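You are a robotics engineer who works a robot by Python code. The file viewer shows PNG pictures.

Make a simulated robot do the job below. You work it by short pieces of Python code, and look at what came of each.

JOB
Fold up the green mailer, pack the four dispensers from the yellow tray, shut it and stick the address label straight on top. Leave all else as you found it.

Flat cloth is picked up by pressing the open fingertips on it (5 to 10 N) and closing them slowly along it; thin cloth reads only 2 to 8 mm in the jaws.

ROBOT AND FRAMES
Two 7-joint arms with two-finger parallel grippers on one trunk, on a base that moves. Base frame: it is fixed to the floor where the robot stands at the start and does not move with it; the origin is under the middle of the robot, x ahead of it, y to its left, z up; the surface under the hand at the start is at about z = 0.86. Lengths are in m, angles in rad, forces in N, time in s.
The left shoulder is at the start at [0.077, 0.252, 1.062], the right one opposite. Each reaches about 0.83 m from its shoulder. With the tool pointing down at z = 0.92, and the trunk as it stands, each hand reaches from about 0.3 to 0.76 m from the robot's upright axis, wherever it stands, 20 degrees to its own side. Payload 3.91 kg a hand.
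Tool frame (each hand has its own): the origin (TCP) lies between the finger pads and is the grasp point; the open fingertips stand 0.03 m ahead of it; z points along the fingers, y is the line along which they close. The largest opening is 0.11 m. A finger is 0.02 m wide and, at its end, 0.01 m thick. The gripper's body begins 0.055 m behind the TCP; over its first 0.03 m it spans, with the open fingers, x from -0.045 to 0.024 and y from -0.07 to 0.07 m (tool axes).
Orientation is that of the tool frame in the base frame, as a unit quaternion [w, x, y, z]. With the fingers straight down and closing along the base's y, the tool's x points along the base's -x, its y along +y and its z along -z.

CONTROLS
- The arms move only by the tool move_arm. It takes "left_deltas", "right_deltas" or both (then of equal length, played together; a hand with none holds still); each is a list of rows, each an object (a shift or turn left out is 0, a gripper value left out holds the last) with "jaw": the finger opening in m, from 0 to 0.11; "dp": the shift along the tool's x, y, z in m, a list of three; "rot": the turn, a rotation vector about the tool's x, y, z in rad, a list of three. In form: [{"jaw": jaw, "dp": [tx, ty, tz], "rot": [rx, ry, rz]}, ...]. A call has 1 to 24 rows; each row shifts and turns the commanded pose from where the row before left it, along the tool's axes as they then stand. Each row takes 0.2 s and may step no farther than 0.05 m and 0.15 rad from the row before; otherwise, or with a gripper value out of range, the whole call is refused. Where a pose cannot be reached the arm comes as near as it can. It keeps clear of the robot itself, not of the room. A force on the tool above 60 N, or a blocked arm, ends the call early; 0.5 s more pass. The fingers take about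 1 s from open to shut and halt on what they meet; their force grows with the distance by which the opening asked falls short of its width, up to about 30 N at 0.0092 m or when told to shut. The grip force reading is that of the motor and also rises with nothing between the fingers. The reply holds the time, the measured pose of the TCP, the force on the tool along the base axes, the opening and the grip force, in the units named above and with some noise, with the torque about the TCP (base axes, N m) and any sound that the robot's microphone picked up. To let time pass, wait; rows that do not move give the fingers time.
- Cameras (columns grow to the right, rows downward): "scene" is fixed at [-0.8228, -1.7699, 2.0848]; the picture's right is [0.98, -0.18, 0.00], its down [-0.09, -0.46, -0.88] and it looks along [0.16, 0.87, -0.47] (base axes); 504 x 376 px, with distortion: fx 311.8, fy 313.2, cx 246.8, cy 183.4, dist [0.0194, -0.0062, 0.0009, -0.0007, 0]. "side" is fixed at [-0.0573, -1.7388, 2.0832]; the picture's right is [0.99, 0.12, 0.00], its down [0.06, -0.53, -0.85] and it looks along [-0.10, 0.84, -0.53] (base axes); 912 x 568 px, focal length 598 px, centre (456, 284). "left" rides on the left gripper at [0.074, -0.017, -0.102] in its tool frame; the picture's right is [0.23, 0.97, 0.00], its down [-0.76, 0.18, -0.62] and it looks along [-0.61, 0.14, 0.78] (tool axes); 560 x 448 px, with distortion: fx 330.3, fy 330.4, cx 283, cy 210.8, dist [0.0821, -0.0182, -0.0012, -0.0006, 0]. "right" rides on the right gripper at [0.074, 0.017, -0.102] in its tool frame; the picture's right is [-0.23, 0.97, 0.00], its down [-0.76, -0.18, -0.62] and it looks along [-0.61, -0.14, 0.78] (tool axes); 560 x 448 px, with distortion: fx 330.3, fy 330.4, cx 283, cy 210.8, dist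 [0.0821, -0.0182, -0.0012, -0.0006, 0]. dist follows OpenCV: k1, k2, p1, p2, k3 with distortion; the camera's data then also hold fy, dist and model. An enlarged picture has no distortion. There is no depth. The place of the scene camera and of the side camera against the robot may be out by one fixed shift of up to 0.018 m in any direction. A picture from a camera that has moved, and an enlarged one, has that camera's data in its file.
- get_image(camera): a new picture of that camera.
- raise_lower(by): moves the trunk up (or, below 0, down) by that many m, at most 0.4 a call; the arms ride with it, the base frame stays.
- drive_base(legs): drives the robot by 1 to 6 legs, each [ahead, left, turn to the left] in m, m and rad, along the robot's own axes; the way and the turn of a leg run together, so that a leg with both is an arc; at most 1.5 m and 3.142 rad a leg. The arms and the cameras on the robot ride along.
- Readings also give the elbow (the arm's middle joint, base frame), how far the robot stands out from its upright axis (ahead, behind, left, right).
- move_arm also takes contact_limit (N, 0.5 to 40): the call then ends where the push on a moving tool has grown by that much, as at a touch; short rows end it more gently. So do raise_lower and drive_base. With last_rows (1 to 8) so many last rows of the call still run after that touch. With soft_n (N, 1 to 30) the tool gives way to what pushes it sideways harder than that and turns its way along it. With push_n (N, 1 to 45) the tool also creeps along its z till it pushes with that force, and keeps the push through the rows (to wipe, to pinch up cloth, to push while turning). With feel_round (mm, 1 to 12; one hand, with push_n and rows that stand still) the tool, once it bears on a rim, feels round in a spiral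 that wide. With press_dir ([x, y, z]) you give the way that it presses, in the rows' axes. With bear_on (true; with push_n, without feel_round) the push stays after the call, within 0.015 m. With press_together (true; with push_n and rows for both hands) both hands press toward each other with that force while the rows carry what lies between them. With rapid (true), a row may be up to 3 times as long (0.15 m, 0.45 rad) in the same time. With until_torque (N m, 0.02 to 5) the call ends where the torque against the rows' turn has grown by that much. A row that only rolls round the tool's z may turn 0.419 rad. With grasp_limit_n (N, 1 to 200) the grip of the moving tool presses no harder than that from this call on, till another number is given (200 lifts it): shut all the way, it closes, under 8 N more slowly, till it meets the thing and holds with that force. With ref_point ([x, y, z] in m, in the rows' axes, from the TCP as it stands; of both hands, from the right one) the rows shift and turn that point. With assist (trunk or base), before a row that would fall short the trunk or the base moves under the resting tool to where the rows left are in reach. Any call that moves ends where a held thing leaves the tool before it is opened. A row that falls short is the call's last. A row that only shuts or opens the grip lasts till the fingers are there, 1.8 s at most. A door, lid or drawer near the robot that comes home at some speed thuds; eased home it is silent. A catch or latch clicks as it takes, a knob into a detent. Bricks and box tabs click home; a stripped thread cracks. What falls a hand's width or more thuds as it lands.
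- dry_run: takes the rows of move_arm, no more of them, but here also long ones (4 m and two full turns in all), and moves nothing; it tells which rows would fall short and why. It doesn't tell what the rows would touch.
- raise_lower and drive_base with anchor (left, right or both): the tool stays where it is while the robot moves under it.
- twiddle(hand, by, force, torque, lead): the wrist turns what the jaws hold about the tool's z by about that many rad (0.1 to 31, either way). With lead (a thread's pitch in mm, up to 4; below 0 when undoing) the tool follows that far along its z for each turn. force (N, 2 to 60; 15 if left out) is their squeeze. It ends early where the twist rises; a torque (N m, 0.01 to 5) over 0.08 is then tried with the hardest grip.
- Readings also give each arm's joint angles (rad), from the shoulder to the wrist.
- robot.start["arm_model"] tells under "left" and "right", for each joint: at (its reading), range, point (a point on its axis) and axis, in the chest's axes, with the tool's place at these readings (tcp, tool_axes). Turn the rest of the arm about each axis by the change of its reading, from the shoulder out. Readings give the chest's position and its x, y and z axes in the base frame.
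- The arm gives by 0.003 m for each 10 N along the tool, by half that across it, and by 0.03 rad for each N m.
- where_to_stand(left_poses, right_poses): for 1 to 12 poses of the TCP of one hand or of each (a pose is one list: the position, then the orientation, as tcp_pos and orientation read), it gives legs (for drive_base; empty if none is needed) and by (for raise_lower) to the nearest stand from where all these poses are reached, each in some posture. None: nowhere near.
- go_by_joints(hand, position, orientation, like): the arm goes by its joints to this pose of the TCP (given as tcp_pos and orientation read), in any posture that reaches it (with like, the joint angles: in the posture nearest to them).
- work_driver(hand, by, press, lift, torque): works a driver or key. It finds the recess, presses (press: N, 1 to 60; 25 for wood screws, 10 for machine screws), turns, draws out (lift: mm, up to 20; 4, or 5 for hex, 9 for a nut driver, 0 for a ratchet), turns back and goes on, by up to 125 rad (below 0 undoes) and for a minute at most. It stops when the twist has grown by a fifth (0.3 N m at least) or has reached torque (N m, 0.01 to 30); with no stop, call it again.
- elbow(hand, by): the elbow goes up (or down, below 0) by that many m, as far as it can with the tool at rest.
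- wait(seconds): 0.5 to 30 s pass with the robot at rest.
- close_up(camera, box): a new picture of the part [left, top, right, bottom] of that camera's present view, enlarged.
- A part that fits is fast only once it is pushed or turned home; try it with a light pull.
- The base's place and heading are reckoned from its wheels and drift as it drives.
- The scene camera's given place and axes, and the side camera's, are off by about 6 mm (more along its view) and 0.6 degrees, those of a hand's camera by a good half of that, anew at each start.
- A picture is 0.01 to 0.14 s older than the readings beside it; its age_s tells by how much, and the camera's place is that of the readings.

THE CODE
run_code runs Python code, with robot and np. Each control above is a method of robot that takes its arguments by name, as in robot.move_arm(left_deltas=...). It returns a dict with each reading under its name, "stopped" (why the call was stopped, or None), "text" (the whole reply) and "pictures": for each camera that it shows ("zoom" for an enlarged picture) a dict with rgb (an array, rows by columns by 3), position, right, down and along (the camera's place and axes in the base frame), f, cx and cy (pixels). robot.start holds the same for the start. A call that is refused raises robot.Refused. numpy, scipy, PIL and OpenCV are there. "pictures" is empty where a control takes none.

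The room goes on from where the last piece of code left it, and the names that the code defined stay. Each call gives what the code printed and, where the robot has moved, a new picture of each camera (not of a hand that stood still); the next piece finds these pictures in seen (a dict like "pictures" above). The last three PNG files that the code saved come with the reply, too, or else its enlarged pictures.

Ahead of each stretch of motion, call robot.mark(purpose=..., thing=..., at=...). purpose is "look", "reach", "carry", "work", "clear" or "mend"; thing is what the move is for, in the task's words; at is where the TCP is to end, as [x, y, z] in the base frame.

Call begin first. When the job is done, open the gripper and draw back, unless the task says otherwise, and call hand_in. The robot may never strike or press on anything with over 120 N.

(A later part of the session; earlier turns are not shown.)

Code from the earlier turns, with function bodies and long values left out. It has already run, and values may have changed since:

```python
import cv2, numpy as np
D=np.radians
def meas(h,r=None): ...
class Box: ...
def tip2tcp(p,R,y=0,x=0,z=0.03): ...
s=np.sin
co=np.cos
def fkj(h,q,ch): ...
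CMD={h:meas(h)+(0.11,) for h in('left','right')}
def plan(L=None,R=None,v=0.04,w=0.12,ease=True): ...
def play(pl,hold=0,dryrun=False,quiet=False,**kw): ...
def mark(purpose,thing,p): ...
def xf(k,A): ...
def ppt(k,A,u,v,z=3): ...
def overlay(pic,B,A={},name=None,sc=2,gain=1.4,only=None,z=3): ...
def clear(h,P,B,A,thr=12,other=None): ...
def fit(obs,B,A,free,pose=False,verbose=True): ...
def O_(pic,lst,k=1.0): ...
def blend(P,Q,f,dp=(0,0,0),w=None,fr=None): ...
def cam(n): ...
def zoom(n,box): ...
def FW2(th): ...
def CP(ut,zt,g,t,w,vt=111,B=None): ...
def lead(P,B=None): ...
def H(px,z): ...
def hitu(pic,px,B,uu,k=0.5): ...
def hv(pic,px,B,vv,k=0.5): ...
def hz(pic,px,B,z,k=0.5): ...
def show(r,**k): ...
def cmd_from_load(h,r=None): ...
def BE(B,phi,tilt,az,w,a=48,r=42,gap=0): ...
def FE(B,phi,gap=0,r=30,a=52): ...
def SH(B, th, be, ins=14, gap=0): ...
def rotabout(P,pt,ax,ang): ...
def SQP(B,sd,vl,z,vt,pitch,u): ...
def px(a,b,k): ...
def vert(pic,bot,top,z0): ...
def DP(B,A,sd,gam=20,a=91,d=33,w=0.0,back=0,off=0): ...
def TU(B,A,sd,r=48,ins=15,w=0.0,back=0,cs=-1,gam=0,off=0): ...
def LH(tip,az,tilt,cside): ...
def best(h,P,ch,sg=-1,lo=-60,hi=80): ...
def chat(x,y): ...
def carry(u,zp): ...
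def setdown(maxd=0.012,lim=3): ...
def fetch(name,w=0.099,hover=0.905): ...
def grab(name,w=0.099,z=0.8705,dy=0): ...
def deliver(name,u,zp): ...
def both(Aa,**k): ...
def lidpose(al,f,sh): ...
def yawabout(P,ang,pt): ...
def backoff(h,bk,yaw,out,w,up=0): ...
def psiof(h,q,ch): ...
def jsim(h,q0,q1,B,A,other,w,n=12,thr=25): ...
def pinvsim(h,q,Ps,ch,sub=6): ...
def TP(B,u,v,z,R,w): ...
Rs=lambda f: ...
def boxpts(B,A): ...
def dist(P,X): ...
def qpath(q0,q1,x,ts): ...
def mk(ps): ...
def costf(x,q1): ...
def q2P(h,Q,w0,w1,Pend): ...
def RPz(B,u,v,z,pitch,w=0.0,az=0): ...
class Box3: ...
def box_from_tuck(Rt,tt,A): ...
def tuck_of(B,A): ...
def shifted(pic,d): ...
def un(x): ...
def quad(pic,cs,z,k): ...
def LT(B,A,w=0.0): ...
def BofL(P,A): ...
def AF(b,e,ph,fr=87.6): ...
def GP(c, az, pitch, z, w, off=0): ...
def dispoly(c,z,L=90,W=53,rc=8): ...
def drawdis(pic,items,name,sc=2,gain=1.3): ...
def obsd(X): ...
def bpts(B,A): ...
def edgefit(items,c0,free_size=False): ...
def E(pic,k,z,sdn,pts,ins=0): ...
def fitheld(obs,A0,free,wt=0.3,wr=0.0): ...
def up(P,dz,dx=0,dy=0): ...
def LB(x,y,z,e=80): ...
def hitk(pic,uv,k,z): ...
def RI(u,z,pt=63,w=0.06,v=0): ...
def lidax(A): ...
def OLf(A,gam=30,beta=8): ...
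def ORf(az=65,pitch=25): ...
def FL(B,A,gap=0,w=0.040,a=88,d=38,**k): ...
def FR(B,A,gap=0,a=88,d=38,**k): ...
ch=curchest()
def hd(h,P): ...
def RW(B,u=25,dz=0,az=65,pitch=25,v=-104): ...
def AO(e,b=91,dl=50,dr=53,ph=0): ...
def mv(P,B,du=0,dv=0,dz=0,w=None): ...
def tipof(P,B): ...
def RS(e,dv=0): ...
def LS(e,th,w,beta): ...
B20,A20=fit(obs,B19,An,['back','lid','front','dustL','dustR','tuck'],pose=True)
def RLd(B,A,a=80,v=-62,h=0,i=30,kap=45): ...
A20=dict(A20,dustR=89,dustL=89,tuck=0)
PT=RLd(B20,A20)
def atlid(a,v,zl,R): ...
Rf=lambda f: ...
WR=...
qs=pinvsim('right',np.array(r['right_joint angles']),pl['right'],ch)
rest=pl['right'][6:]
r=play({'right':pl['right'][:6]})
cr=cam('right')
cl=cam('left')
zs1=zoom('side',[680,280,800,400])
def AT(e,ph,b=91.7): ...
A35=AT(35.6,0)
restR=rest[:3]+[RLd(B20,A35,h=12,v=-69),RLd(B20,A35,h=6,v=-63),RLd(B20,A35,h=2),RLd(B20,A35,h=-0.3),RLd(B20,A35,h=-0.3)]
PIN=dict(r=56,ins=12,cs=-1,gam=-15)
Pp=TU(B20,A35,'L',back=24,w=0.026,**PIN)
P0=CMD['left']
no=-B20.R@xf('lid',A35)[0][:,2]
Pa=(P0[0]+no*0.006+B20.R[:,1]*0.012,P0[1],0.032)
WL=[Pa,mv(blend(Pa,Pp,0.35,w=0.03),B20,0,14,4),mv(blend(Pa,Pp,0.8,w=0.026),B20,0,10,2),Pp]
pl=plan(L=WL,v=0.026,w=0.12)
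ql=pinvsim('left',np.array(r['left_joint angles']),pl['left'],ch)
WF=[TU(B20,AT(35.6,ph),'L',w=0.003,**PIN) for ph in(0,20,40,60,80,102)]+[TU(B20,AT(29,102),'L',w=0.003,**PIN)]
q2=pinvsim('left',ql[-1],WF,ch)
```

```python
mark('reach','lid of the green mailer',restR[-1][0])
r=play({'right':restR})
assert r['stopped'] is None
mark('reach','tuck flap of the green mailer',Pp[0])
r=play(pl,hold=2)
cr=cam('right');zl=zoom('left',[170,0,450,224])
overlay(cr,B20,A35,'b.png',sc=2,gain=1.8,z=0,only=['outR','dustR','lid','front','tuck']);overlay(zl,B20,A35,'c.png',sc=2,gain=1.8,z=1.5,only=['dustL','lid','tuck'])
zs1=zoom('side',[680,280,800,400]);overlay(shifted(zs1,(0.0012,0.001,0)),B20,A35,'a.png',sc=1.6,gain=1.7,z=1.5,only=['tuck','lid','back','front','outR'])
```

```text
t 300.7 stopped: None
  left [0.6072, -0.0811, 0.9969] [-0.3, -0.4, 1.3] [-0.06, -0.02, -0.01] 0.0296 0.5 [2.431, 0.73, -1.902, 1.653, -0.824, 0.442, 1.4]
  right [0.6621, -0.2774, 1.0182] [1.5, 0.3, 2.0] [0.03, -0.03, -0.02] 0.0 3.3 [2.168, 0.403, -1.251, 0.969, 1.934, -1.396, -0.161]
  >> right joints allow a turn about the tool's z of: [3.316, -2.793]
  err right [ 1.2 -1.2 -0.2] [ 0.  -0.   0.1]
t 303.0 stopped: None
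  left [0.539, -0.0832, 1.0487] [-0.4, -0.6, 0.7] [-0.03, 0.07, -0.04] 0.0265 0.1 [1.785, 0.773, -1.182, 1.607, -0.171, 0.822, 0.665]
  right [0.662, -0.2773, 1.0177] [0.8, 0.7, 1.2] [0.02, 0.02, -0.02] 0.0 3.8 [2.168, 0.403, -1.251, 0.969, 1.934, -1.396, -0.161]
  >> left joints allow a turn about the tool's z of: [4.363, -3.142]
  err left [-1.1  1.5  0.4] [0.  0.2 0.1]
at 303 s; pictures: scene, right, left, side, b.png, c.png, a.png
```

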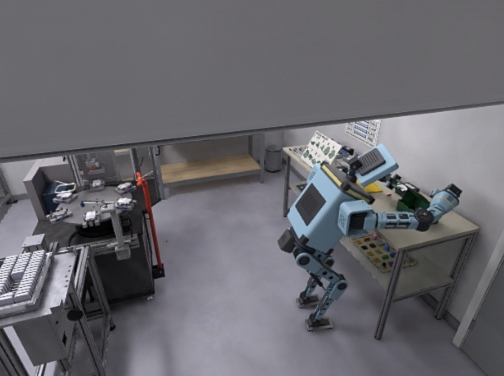

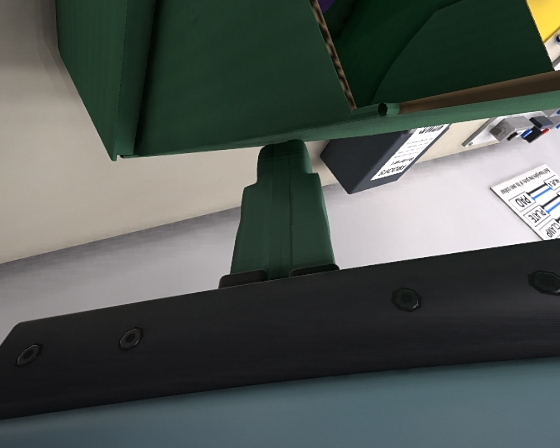

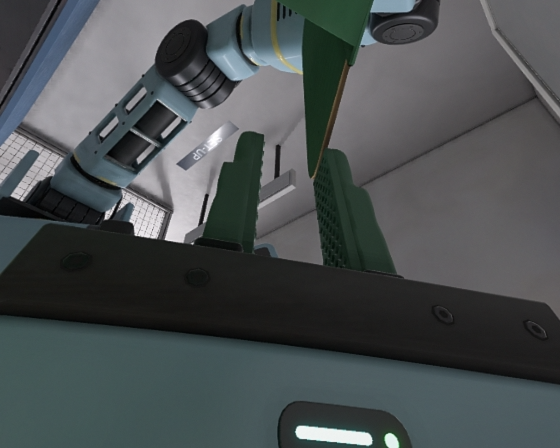

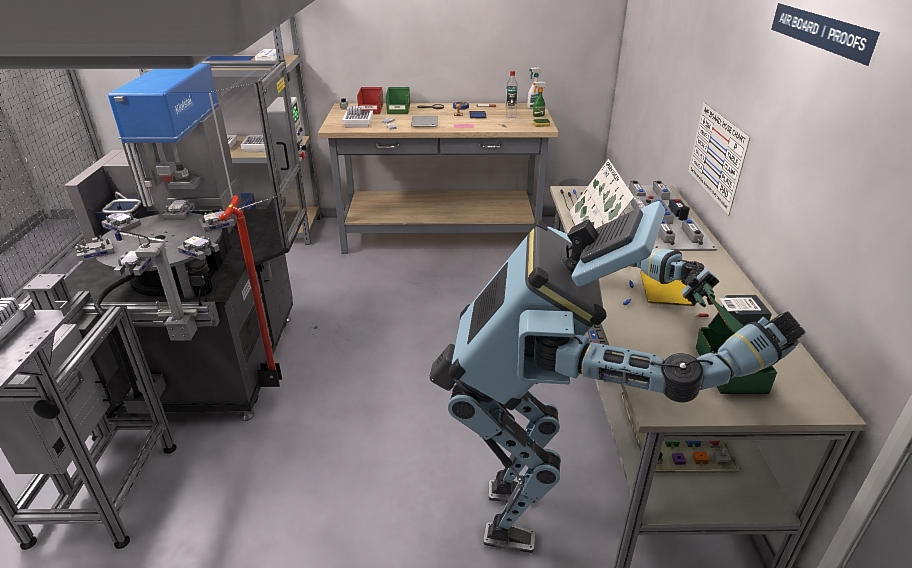

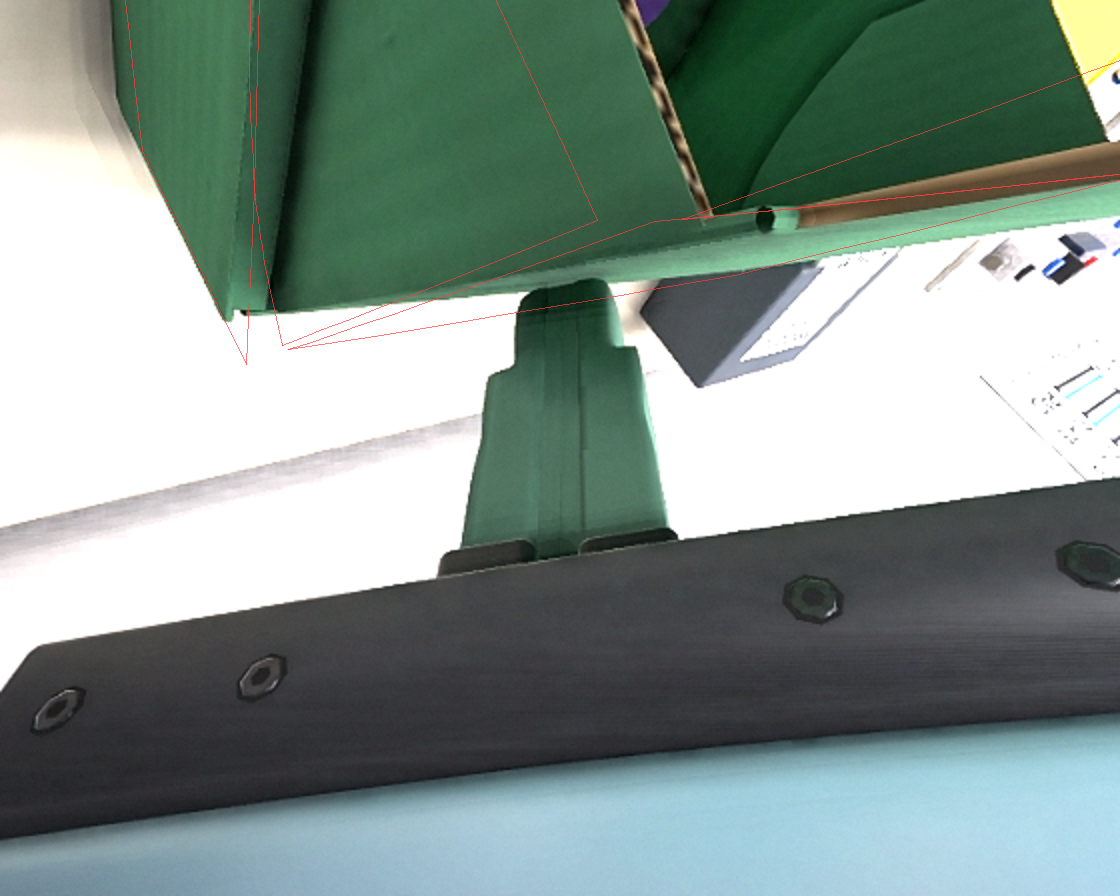

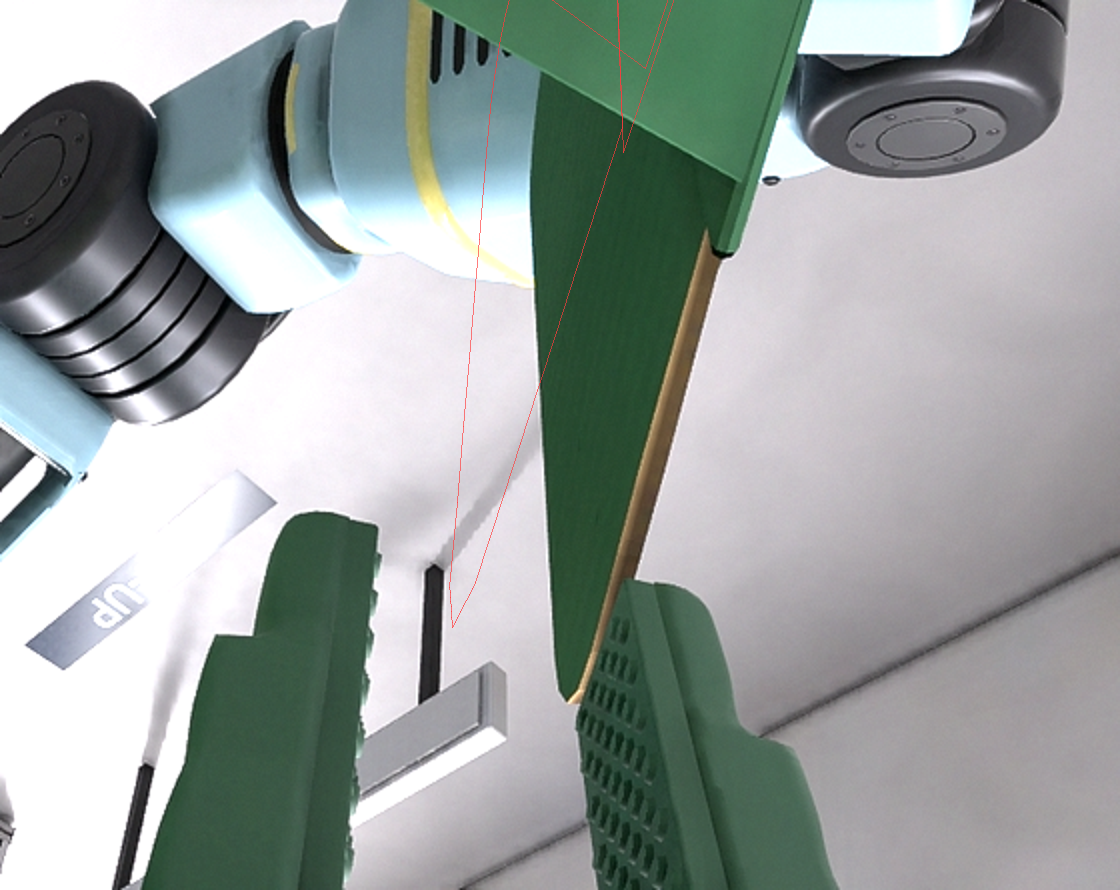

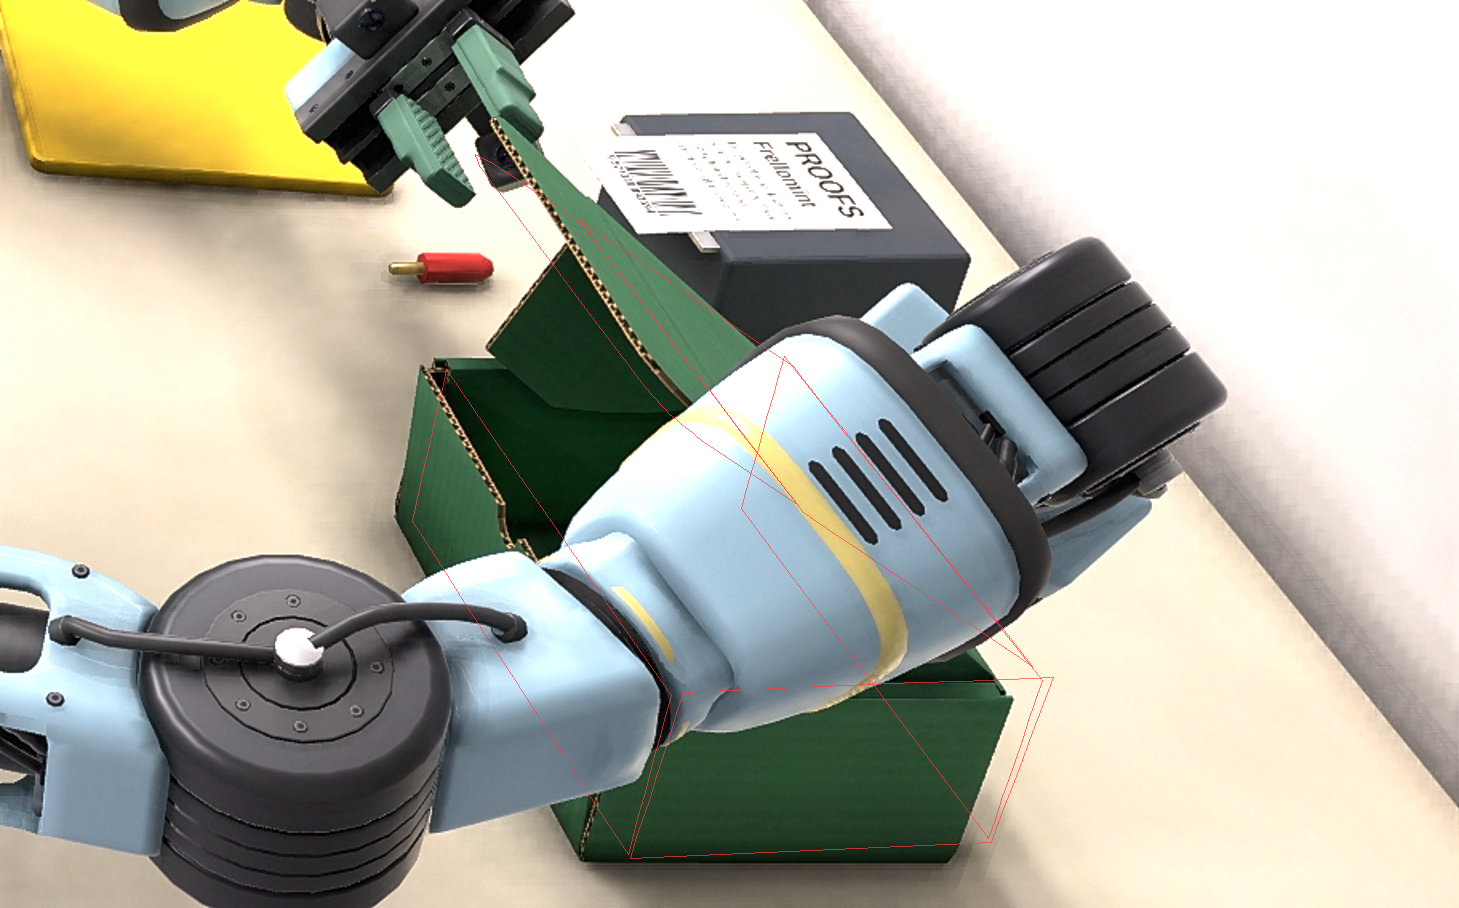

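```python
obs=O_(cr,[('base',(73,-108.5,86),(226,320)),('base',(73,-108.5,0),(117,100)),('lid',(155,-97.5,0),(272,313)),('lid',(294,-97.5,1.5),(766,219)),('dustR',(287,-98,1.5),(708,212)),('dustL',(215,170,3),(872,20))],1/2)+O_(zl,[('lid',(294,97.5,1.5),(726,251)),('dustL',(287,98,0),(738,181)),('tuck',(369,74,1.5),(570,700))],1/2)+O_(shifted(zs1,(0.0035,0.002,0)),[('front',(-154.5,105,1.5),(423,368)),('base',(-73,108.5,0),(396,520)),('base',(-73,-108.5,0),(583,861)),('base',(73,-108.5,0),(949,862)),('base',(73,-108.5,86),(1012,696)),('dustL',(261,170,1.5),(487,347)),('tuck',(369,74,1.5),(494,120))],1/1.6)
B21,A21=fit(obs,B20,AT(41,-2),['back','lid','front','dustL','tuck'],pose=True);print('e',180-A21['back']-A21['lid'])
for h in('left','right'):
    p,R=meas(h);P=(p,R,CMD[h][2]);Rk,tk=xf('lid',A21)
    print(h,clear(h,P,B21,A21,14),'tip in lid coords',(Rk.T@(tipof(P,B21)-tk)).round(1))
overlay(cr,B21,A21,'b.png',sc=2,gain=1.8,z=0,only=['outR','dustR','lid','front','tuck']);overlay(zl,B21,A21,'c.png',sc=2,gain=1.8,z=1.5,only=['dustL','lid','tuck'])
```

```text
{'back': 93.0, 'lid': 45.5, 'earBL': 90.0, 'dustR': 89.0, 'earBR': 90.0, 'front': 85.8, 'earFR': 90.0, 'earFL': 90.0, 'outR': 90.0, 'stripR': 88.0, 'inR': 92.0, 'outL': 90.0, 'stripL': 88.0, 'inL': 91.0, 'dustL': 91.6, 'tuck': -0.8} [ 0.6298 -0.2044  0.8595] 6.97 res mm [[0.4, 1.2], [-0.9, -2.0], [0.8, -1.8], [0.9, -0.7], [0.4, 0.8], [1.0, -1.3], [-0.2, -1.8], [0.5, -1.9], [-0.2, -6.0], [-0.0, -0.8], [-1.7, -2.1], [-0.6, -0.5], [1.7, -1.4], [1.5, -2.3], [0.4, 0.4], [1.7, 1.6]]
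e 41.51219845023767
left f+/tuck 6 tip in lid coords [339.5 102.   17.4]
right f+/lid 1, f-/lid 2 tip in lid coords [219.7 -57.6 -10.5]
at 303 s; pictures: b.png, c.png
```

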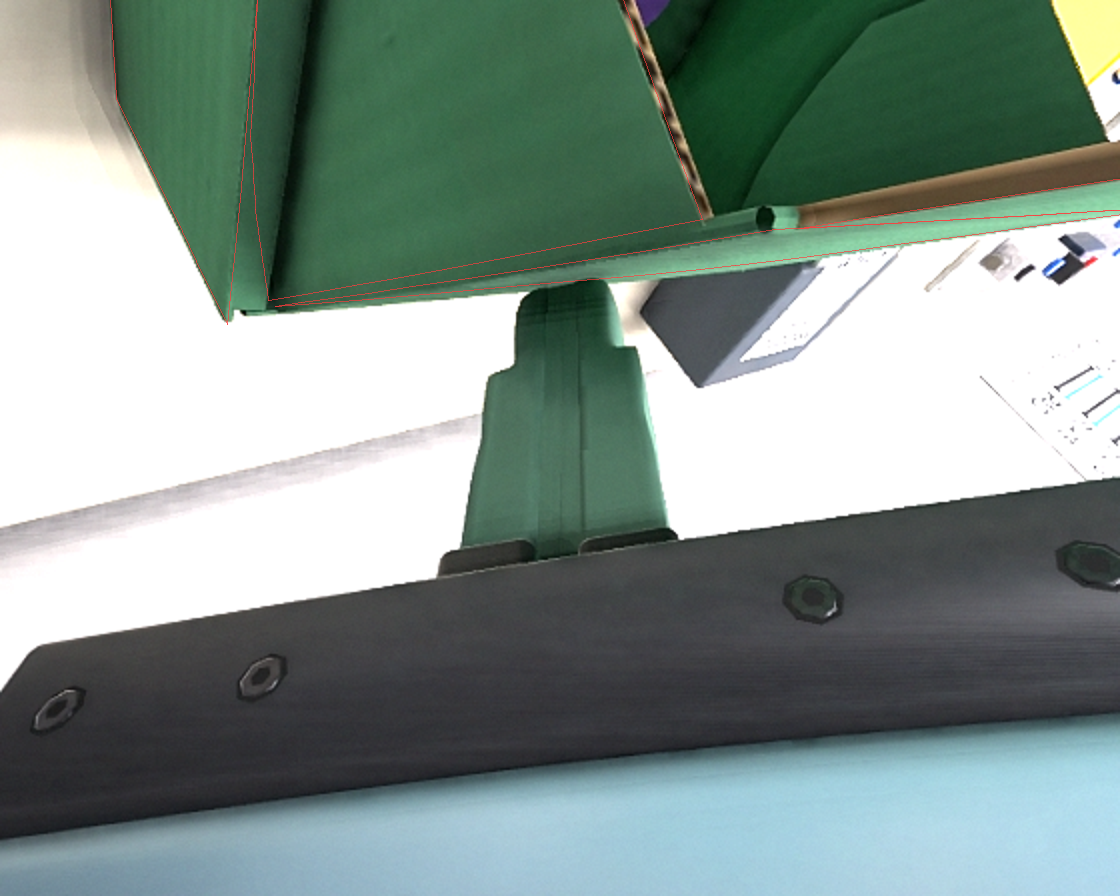

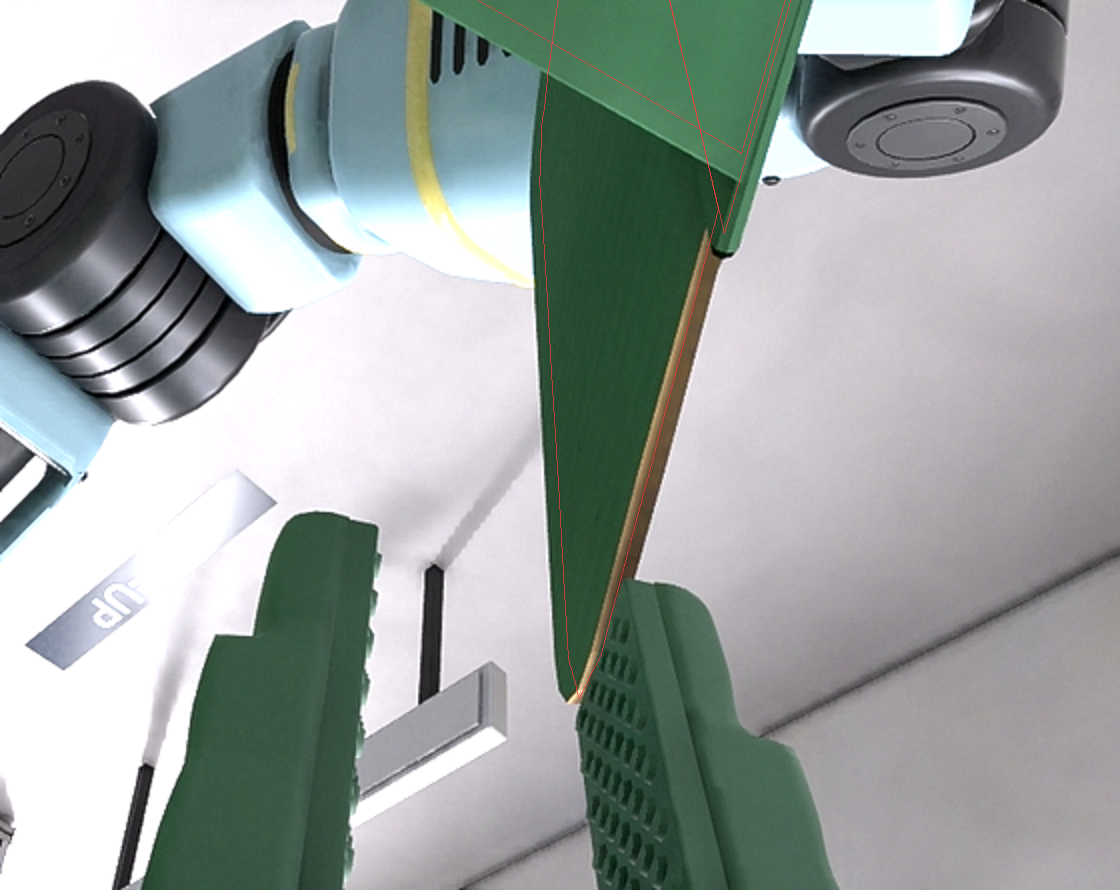

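```python
def AT(e,ph,b=92.5): return dict(A21,back=b,lid=180-b-e,tuck=ph,dustL=89,dustR=89,front=86.5)
E0=41.5;A41=AT(E0,-0.8,93)
BL=Box(B21.c+B21.R@np.array([-co(D(E0)),0,s(D(E0))])*0.002,B21.yaw)
Pg=TU(BL,A41,'L',w=0.018,**PIN);Pv=TU(BL,A41,'L',back=20,w=0.026,**PIN)
pl=plan(L=[Pv,Pg],v=0.012,w=0.08)
print([clear('left',P,BL,A41,6) for P in pl['left']])
pl['left']+=[Pg,(Pg[0],Pg[1],0.0)]
mark('reach','tuck flap of the green mailer',Pg[0])
r=play(pl,grasp_limit_n=28)
cr=cam('right');zl=zoom('left',[170,0,450,224])
overlay(cr,B21,A41,'b.png',sc=2,gain=1.8,z=0,only=['outR','dustR','lid','front','tuck']);overlay(zl,BL,A41,'c.png',sc=2,gain=1.8,z=1.5,only=['dustL','lid','tuck'])
```

```text
['f+/tuck 5', '', '', '', '']
t 305.3 stopped: None
  left [0.545, -0.103, 1.0691] [1.1, -0.6, 0.5] [0.05, -0.11, -0.04] 0.0018 30.7 [1.84, 0.709, -1.203, 1.555, -0.141, 0.843, 0.784]
  right [0.6618, -0.2767, 1.0182] [1.3, 0.8, 0.9] [0.03, 0.01, -0.01] 0.0 3.7 [2.168, 0.403, -1.251, 0.969, 1.934, -1.396, -0.161]
  >> left joints allow a turn about the tool's z of: [4.363, -2.967]
  err left [0.6 1.  0.3] [-0.  -0.2 -0. ]
at 305 s; pictures: scene, left, side, b.png, c.png
```

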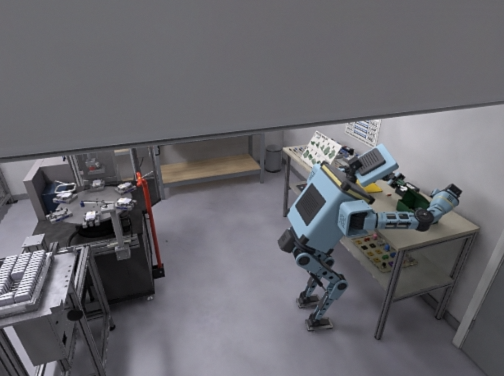

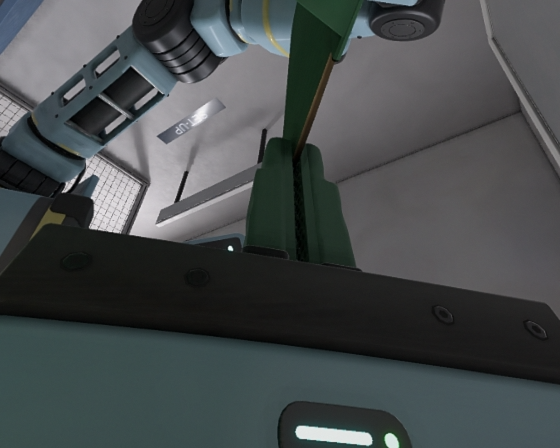

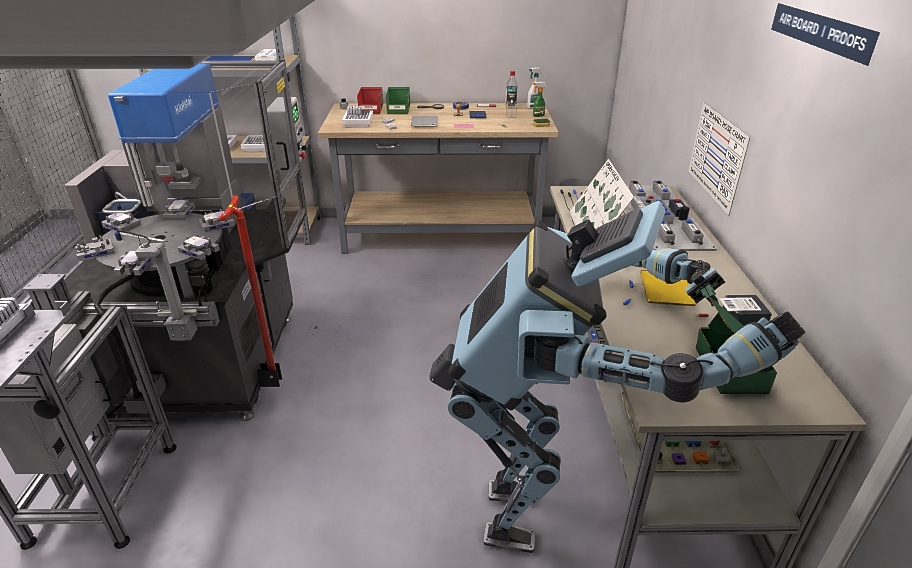

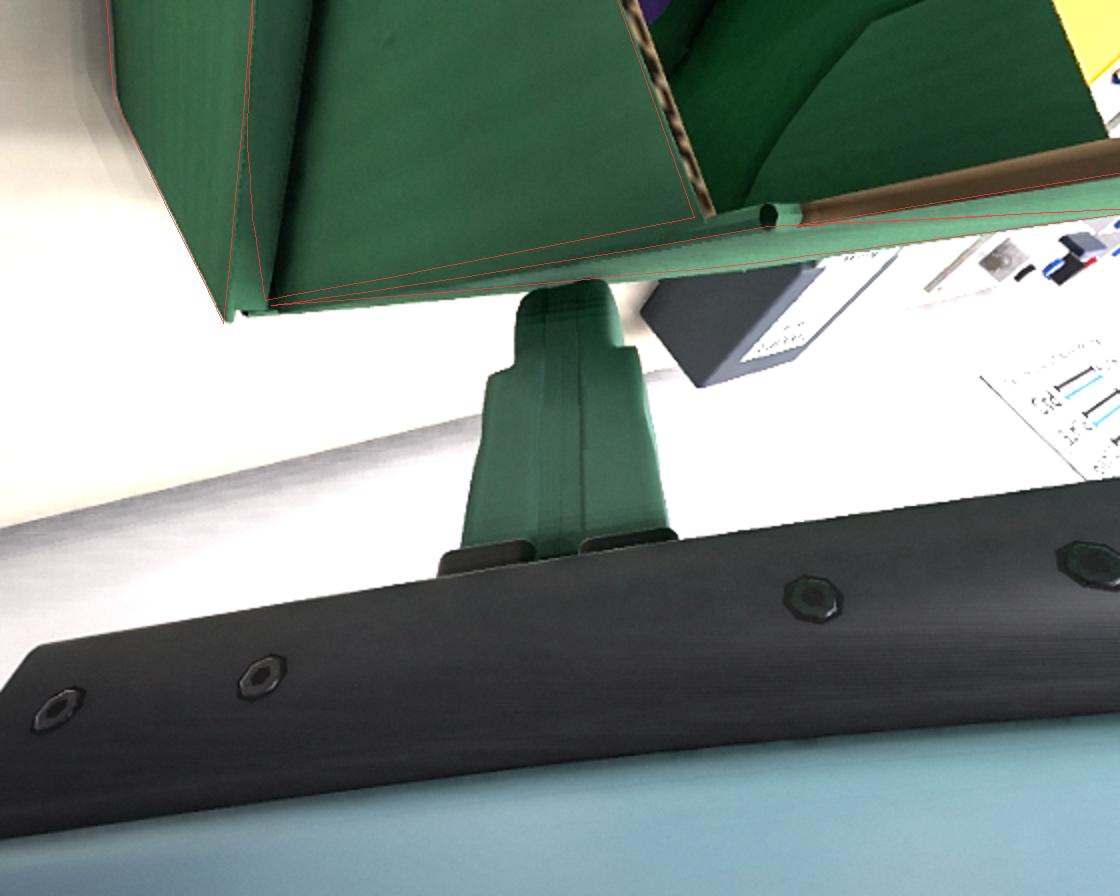

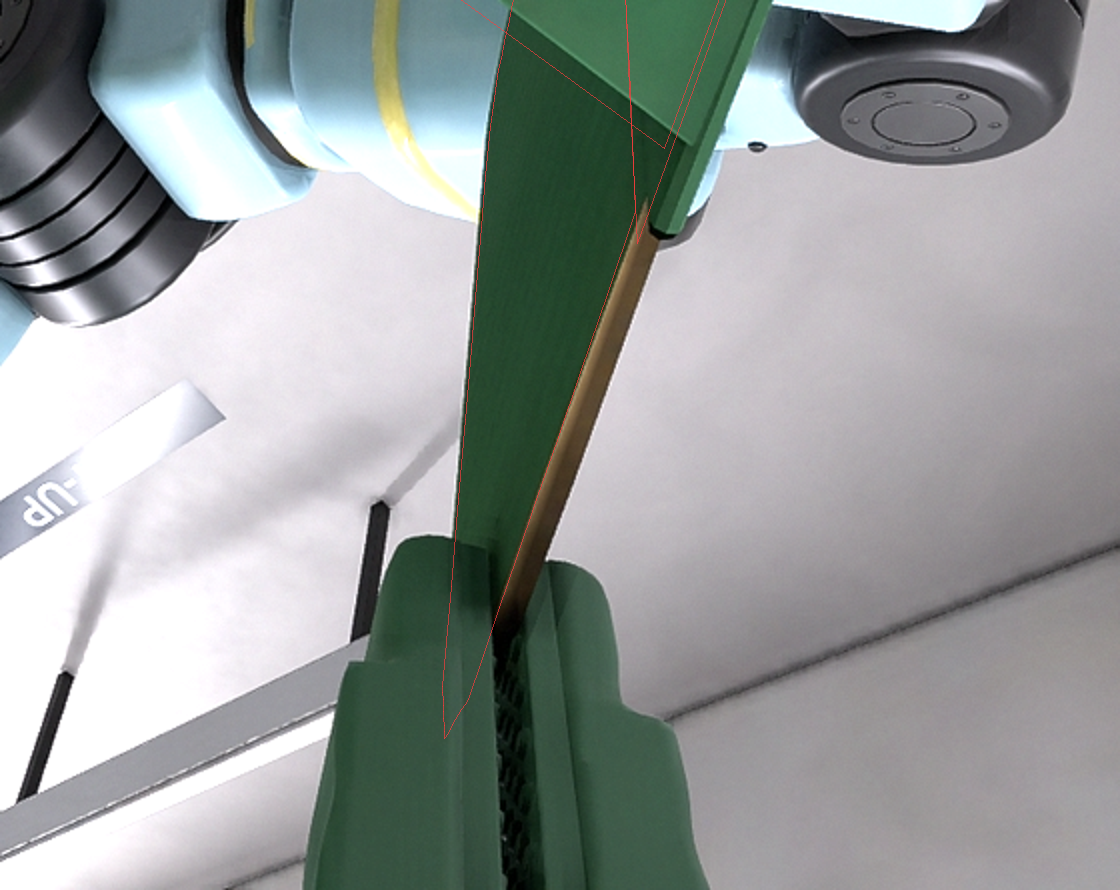

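```python
no=-B21.R@xf('lid',A41)[0][:,2];PRh=CMD['right'];PRp=(PRh[0]-no*0.002,PRh[1],0.0)
WF=[TU(BL,AT(E0,ph,93),'L',w=0.0,**PIN) for ph in(12,26,40,54)]
pl=plan(L=WF,v=0.02,w=0.1);n=len(pl['left']);pl['right']=[blend(PRh,PRp,min(1,(i+1)/4)) for i in range(n)]
mark('work','tuck flap of the green mailer',WF[-1][0])
r=play(pl,hold=2)
An=AT(E0,54,93)
cr=cam('right');cl=cam('left')
overlay(cr,B21,An,'b.png',sc=2,gain=1.8,z=0,only=['outR','dustR','lid','front','tuck']);overlay(cl,BL,An,'c.png',sc=2,gain=1.8,z=1.5,only=['dustL','lid','tuck','outL','front'])
zs1=zoom('side',[680,280,800,400]);overlay(shifted(zs1,(0.0035,0.002,0)),B21,An,'a.png',sc=1.6,gain=1.7,z=1.5,only=['tuck','lid','back','front','outR'])
```

```text
t 308.0 stopped: None
  left [0.533, -0.1041, 1.0259] [-2.0, -0.1, 0.8] [0.05, 0.33, -0.35] 0.0019 30.2 [1.803, 0.688, -1.143, 1.536, -0.475, 0.979, 0.08]
  right [0.6599, -0.2768, 1.0179] [3.4, 1.0, 2.8] [0.03, -0.02, -0.04] 0.0 4.1 [2.161, 0.412, -1.251, 0.984, 1.932, -1.389, -0.157]
  >> left joints allow a turn about the tool's z of: [3.491, -3.84] | right joints allow a turn about the tool's z of: [3.316, -2.793]
  err left [-0.1  1.3  0. ] [ 0.2  0.6 -0.9]
  err right [ 0.3 -0.4  1. ] [ 0.  0. -0.]
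at 308 s; pictures: scene, left, side, b.png, c.png, a.png
```

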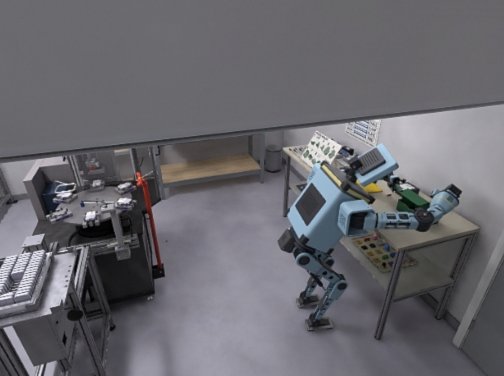

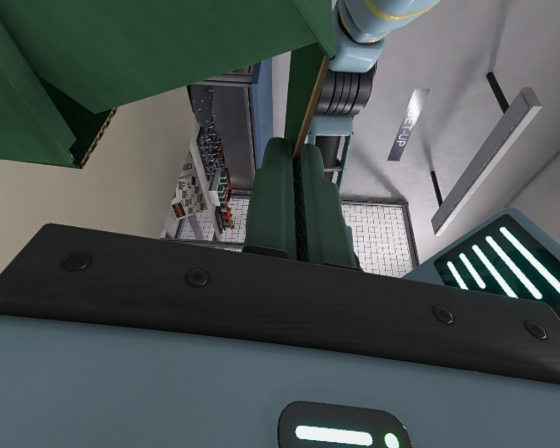

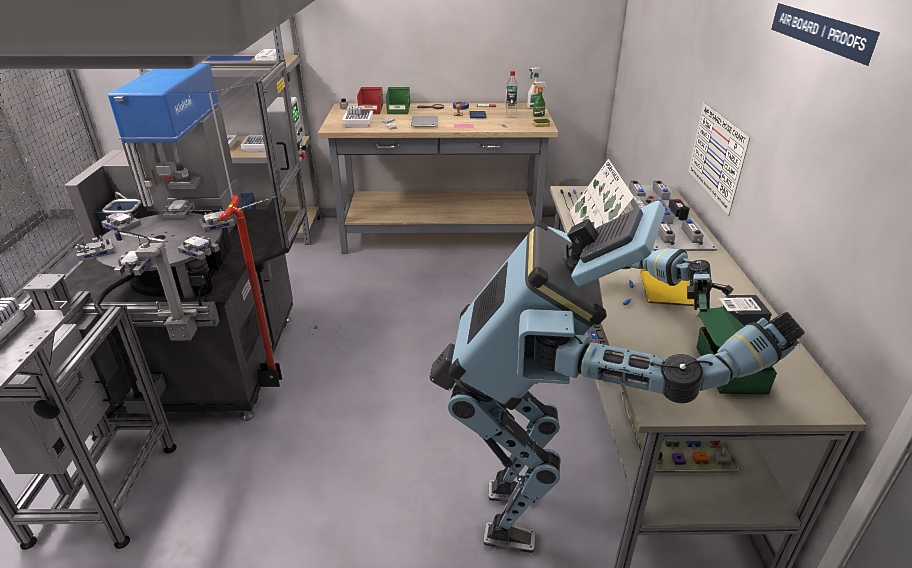

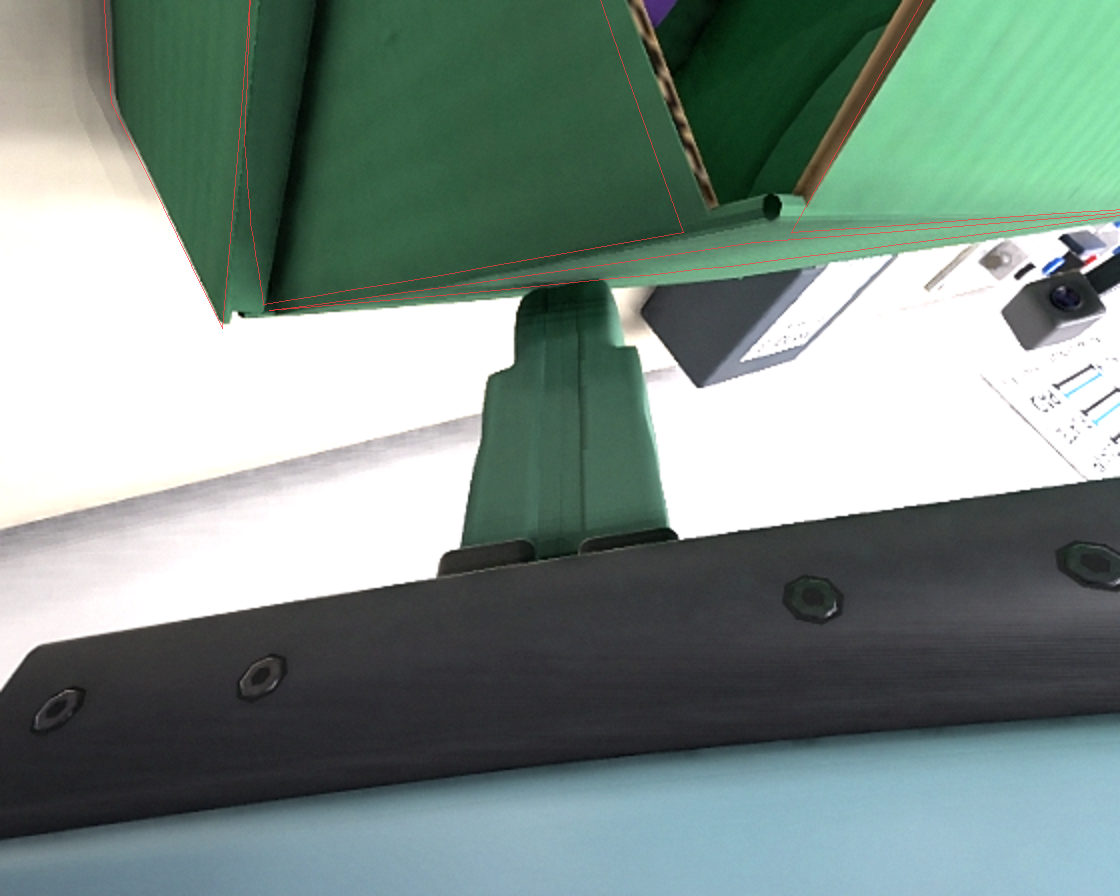

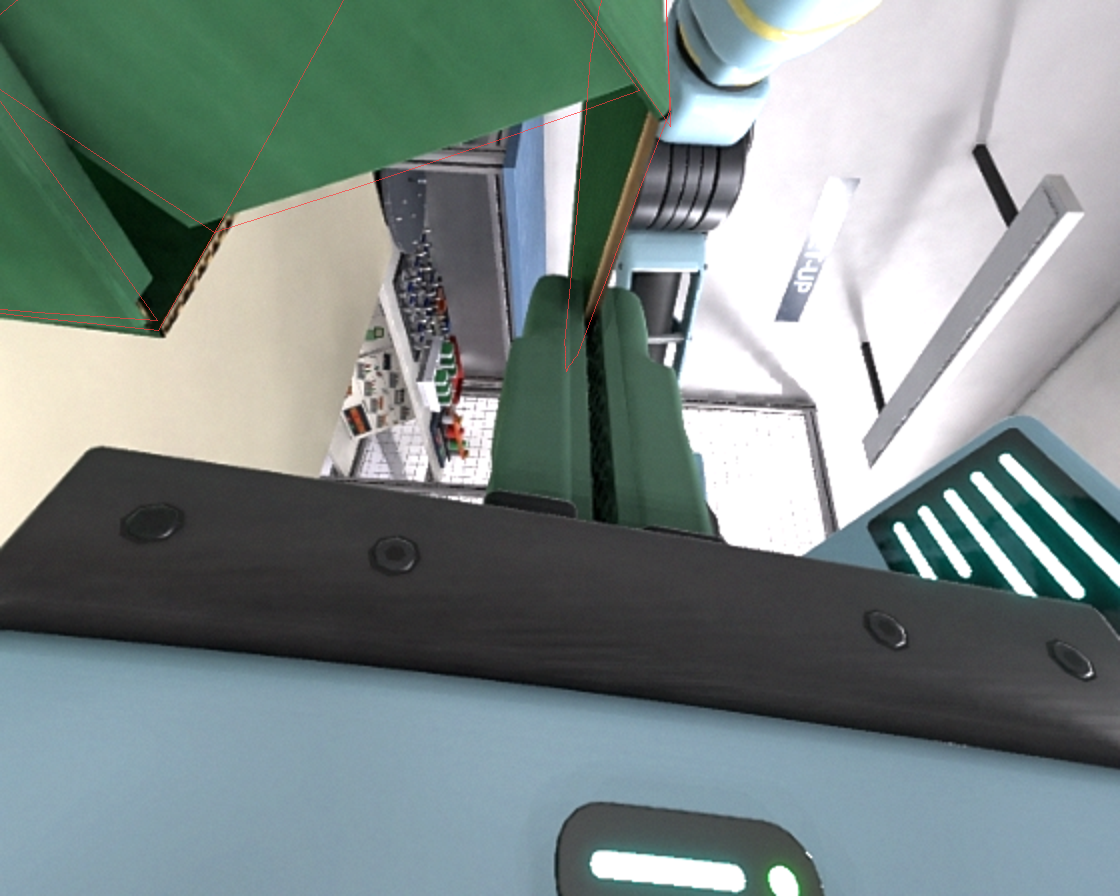

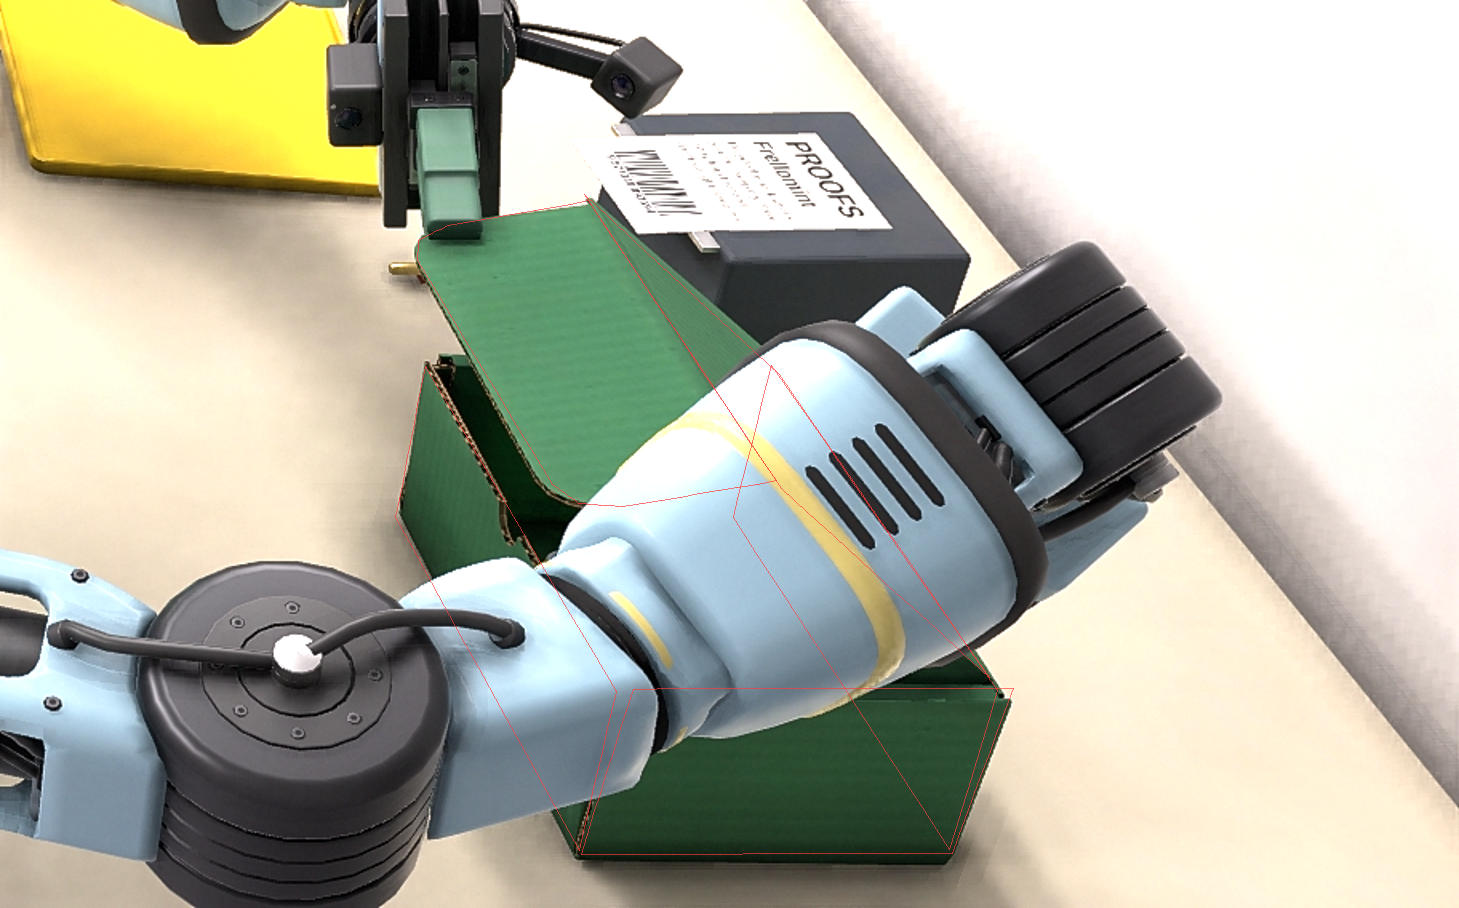

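```python
Hh=B21.P(*ppt('lid',A41,155,0,1.5));axv=B21.R[:,1];PRref=CMD['right']
def RA(e,du=0,dn=0):
    P=rotabout(PRref,Hh,axv,-D(E0-e));no=B21.R@np.array([s(D(e)),0,co(D(e))]);return (P[0]+B21.R[:,0]*du/1000-no*dn/1000,P[1],0.0)
ST=[(41,68),(40,82),(38.5,94),(36,102)]
WL=[TU(BL,AT(e,ph,93),'L',w=0.0,**PIN) for e,ph in ST];WR=[RA(e) for e,ph in ST]
pl=plan(L=WL,R=WR,v=0.02,w=0.09)
mark('work','tuck flap of the green mailer',WL[-1][0])
r=play(pl,hold=2)
An=AT(36,102,93)
cr=cam('right');zl=zoom('left',[170,0,450,224])
overlay(cr,B21,An,'b.png',sc=2,gain=1.8,z=0,only=['outR','dustR','lid','front','tuck']);overlay(zl,BL,An,'c.png',sc=2,gain=1.8,z=1.5,only=['dustL','lid','tuck','outL','front'])
zs1=zoom('side',[685,300,765,380]);overlay(shifted(zs1,(0.0035,0.002,0)),B21,An,'a.png',sc=1.6,gain=1.9,z=1.5,only=['tuck','front'])
```

```text
t 311.0 stopped: None
  left [0.5512, -0.1023, 0.9822] [-1.7, 0.7, 0.6] [0.04, 0.15, -0.07] 0.0017 30.2 [1.714, 0.684, -1.049, 1.583, -0.843, 0.916, -0.62]
  right [0.6533, -0.2782, 1.0113] [2.1, -0.9, 3.2] [0.03, -0.04, -0.02] 0.0 4.0 [2.126, 0.485, -1.241, 1.143, 1.881, -1.288, -0.136]
  >> left joints allow a turn about the tool's z of: [2.618, -4.712] | right joints allow a turn about the tool's z of: [3.491, -2.793]
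  err left [-0.9  0.8  0.4] [-0.   0.3 -0.5]
  err right [ 0.5 -1.  -0.7] [-0.2 -0.2  0.1]
at 311 s; pictures: scene, right, left, side, b.png, c.png, a.png
```

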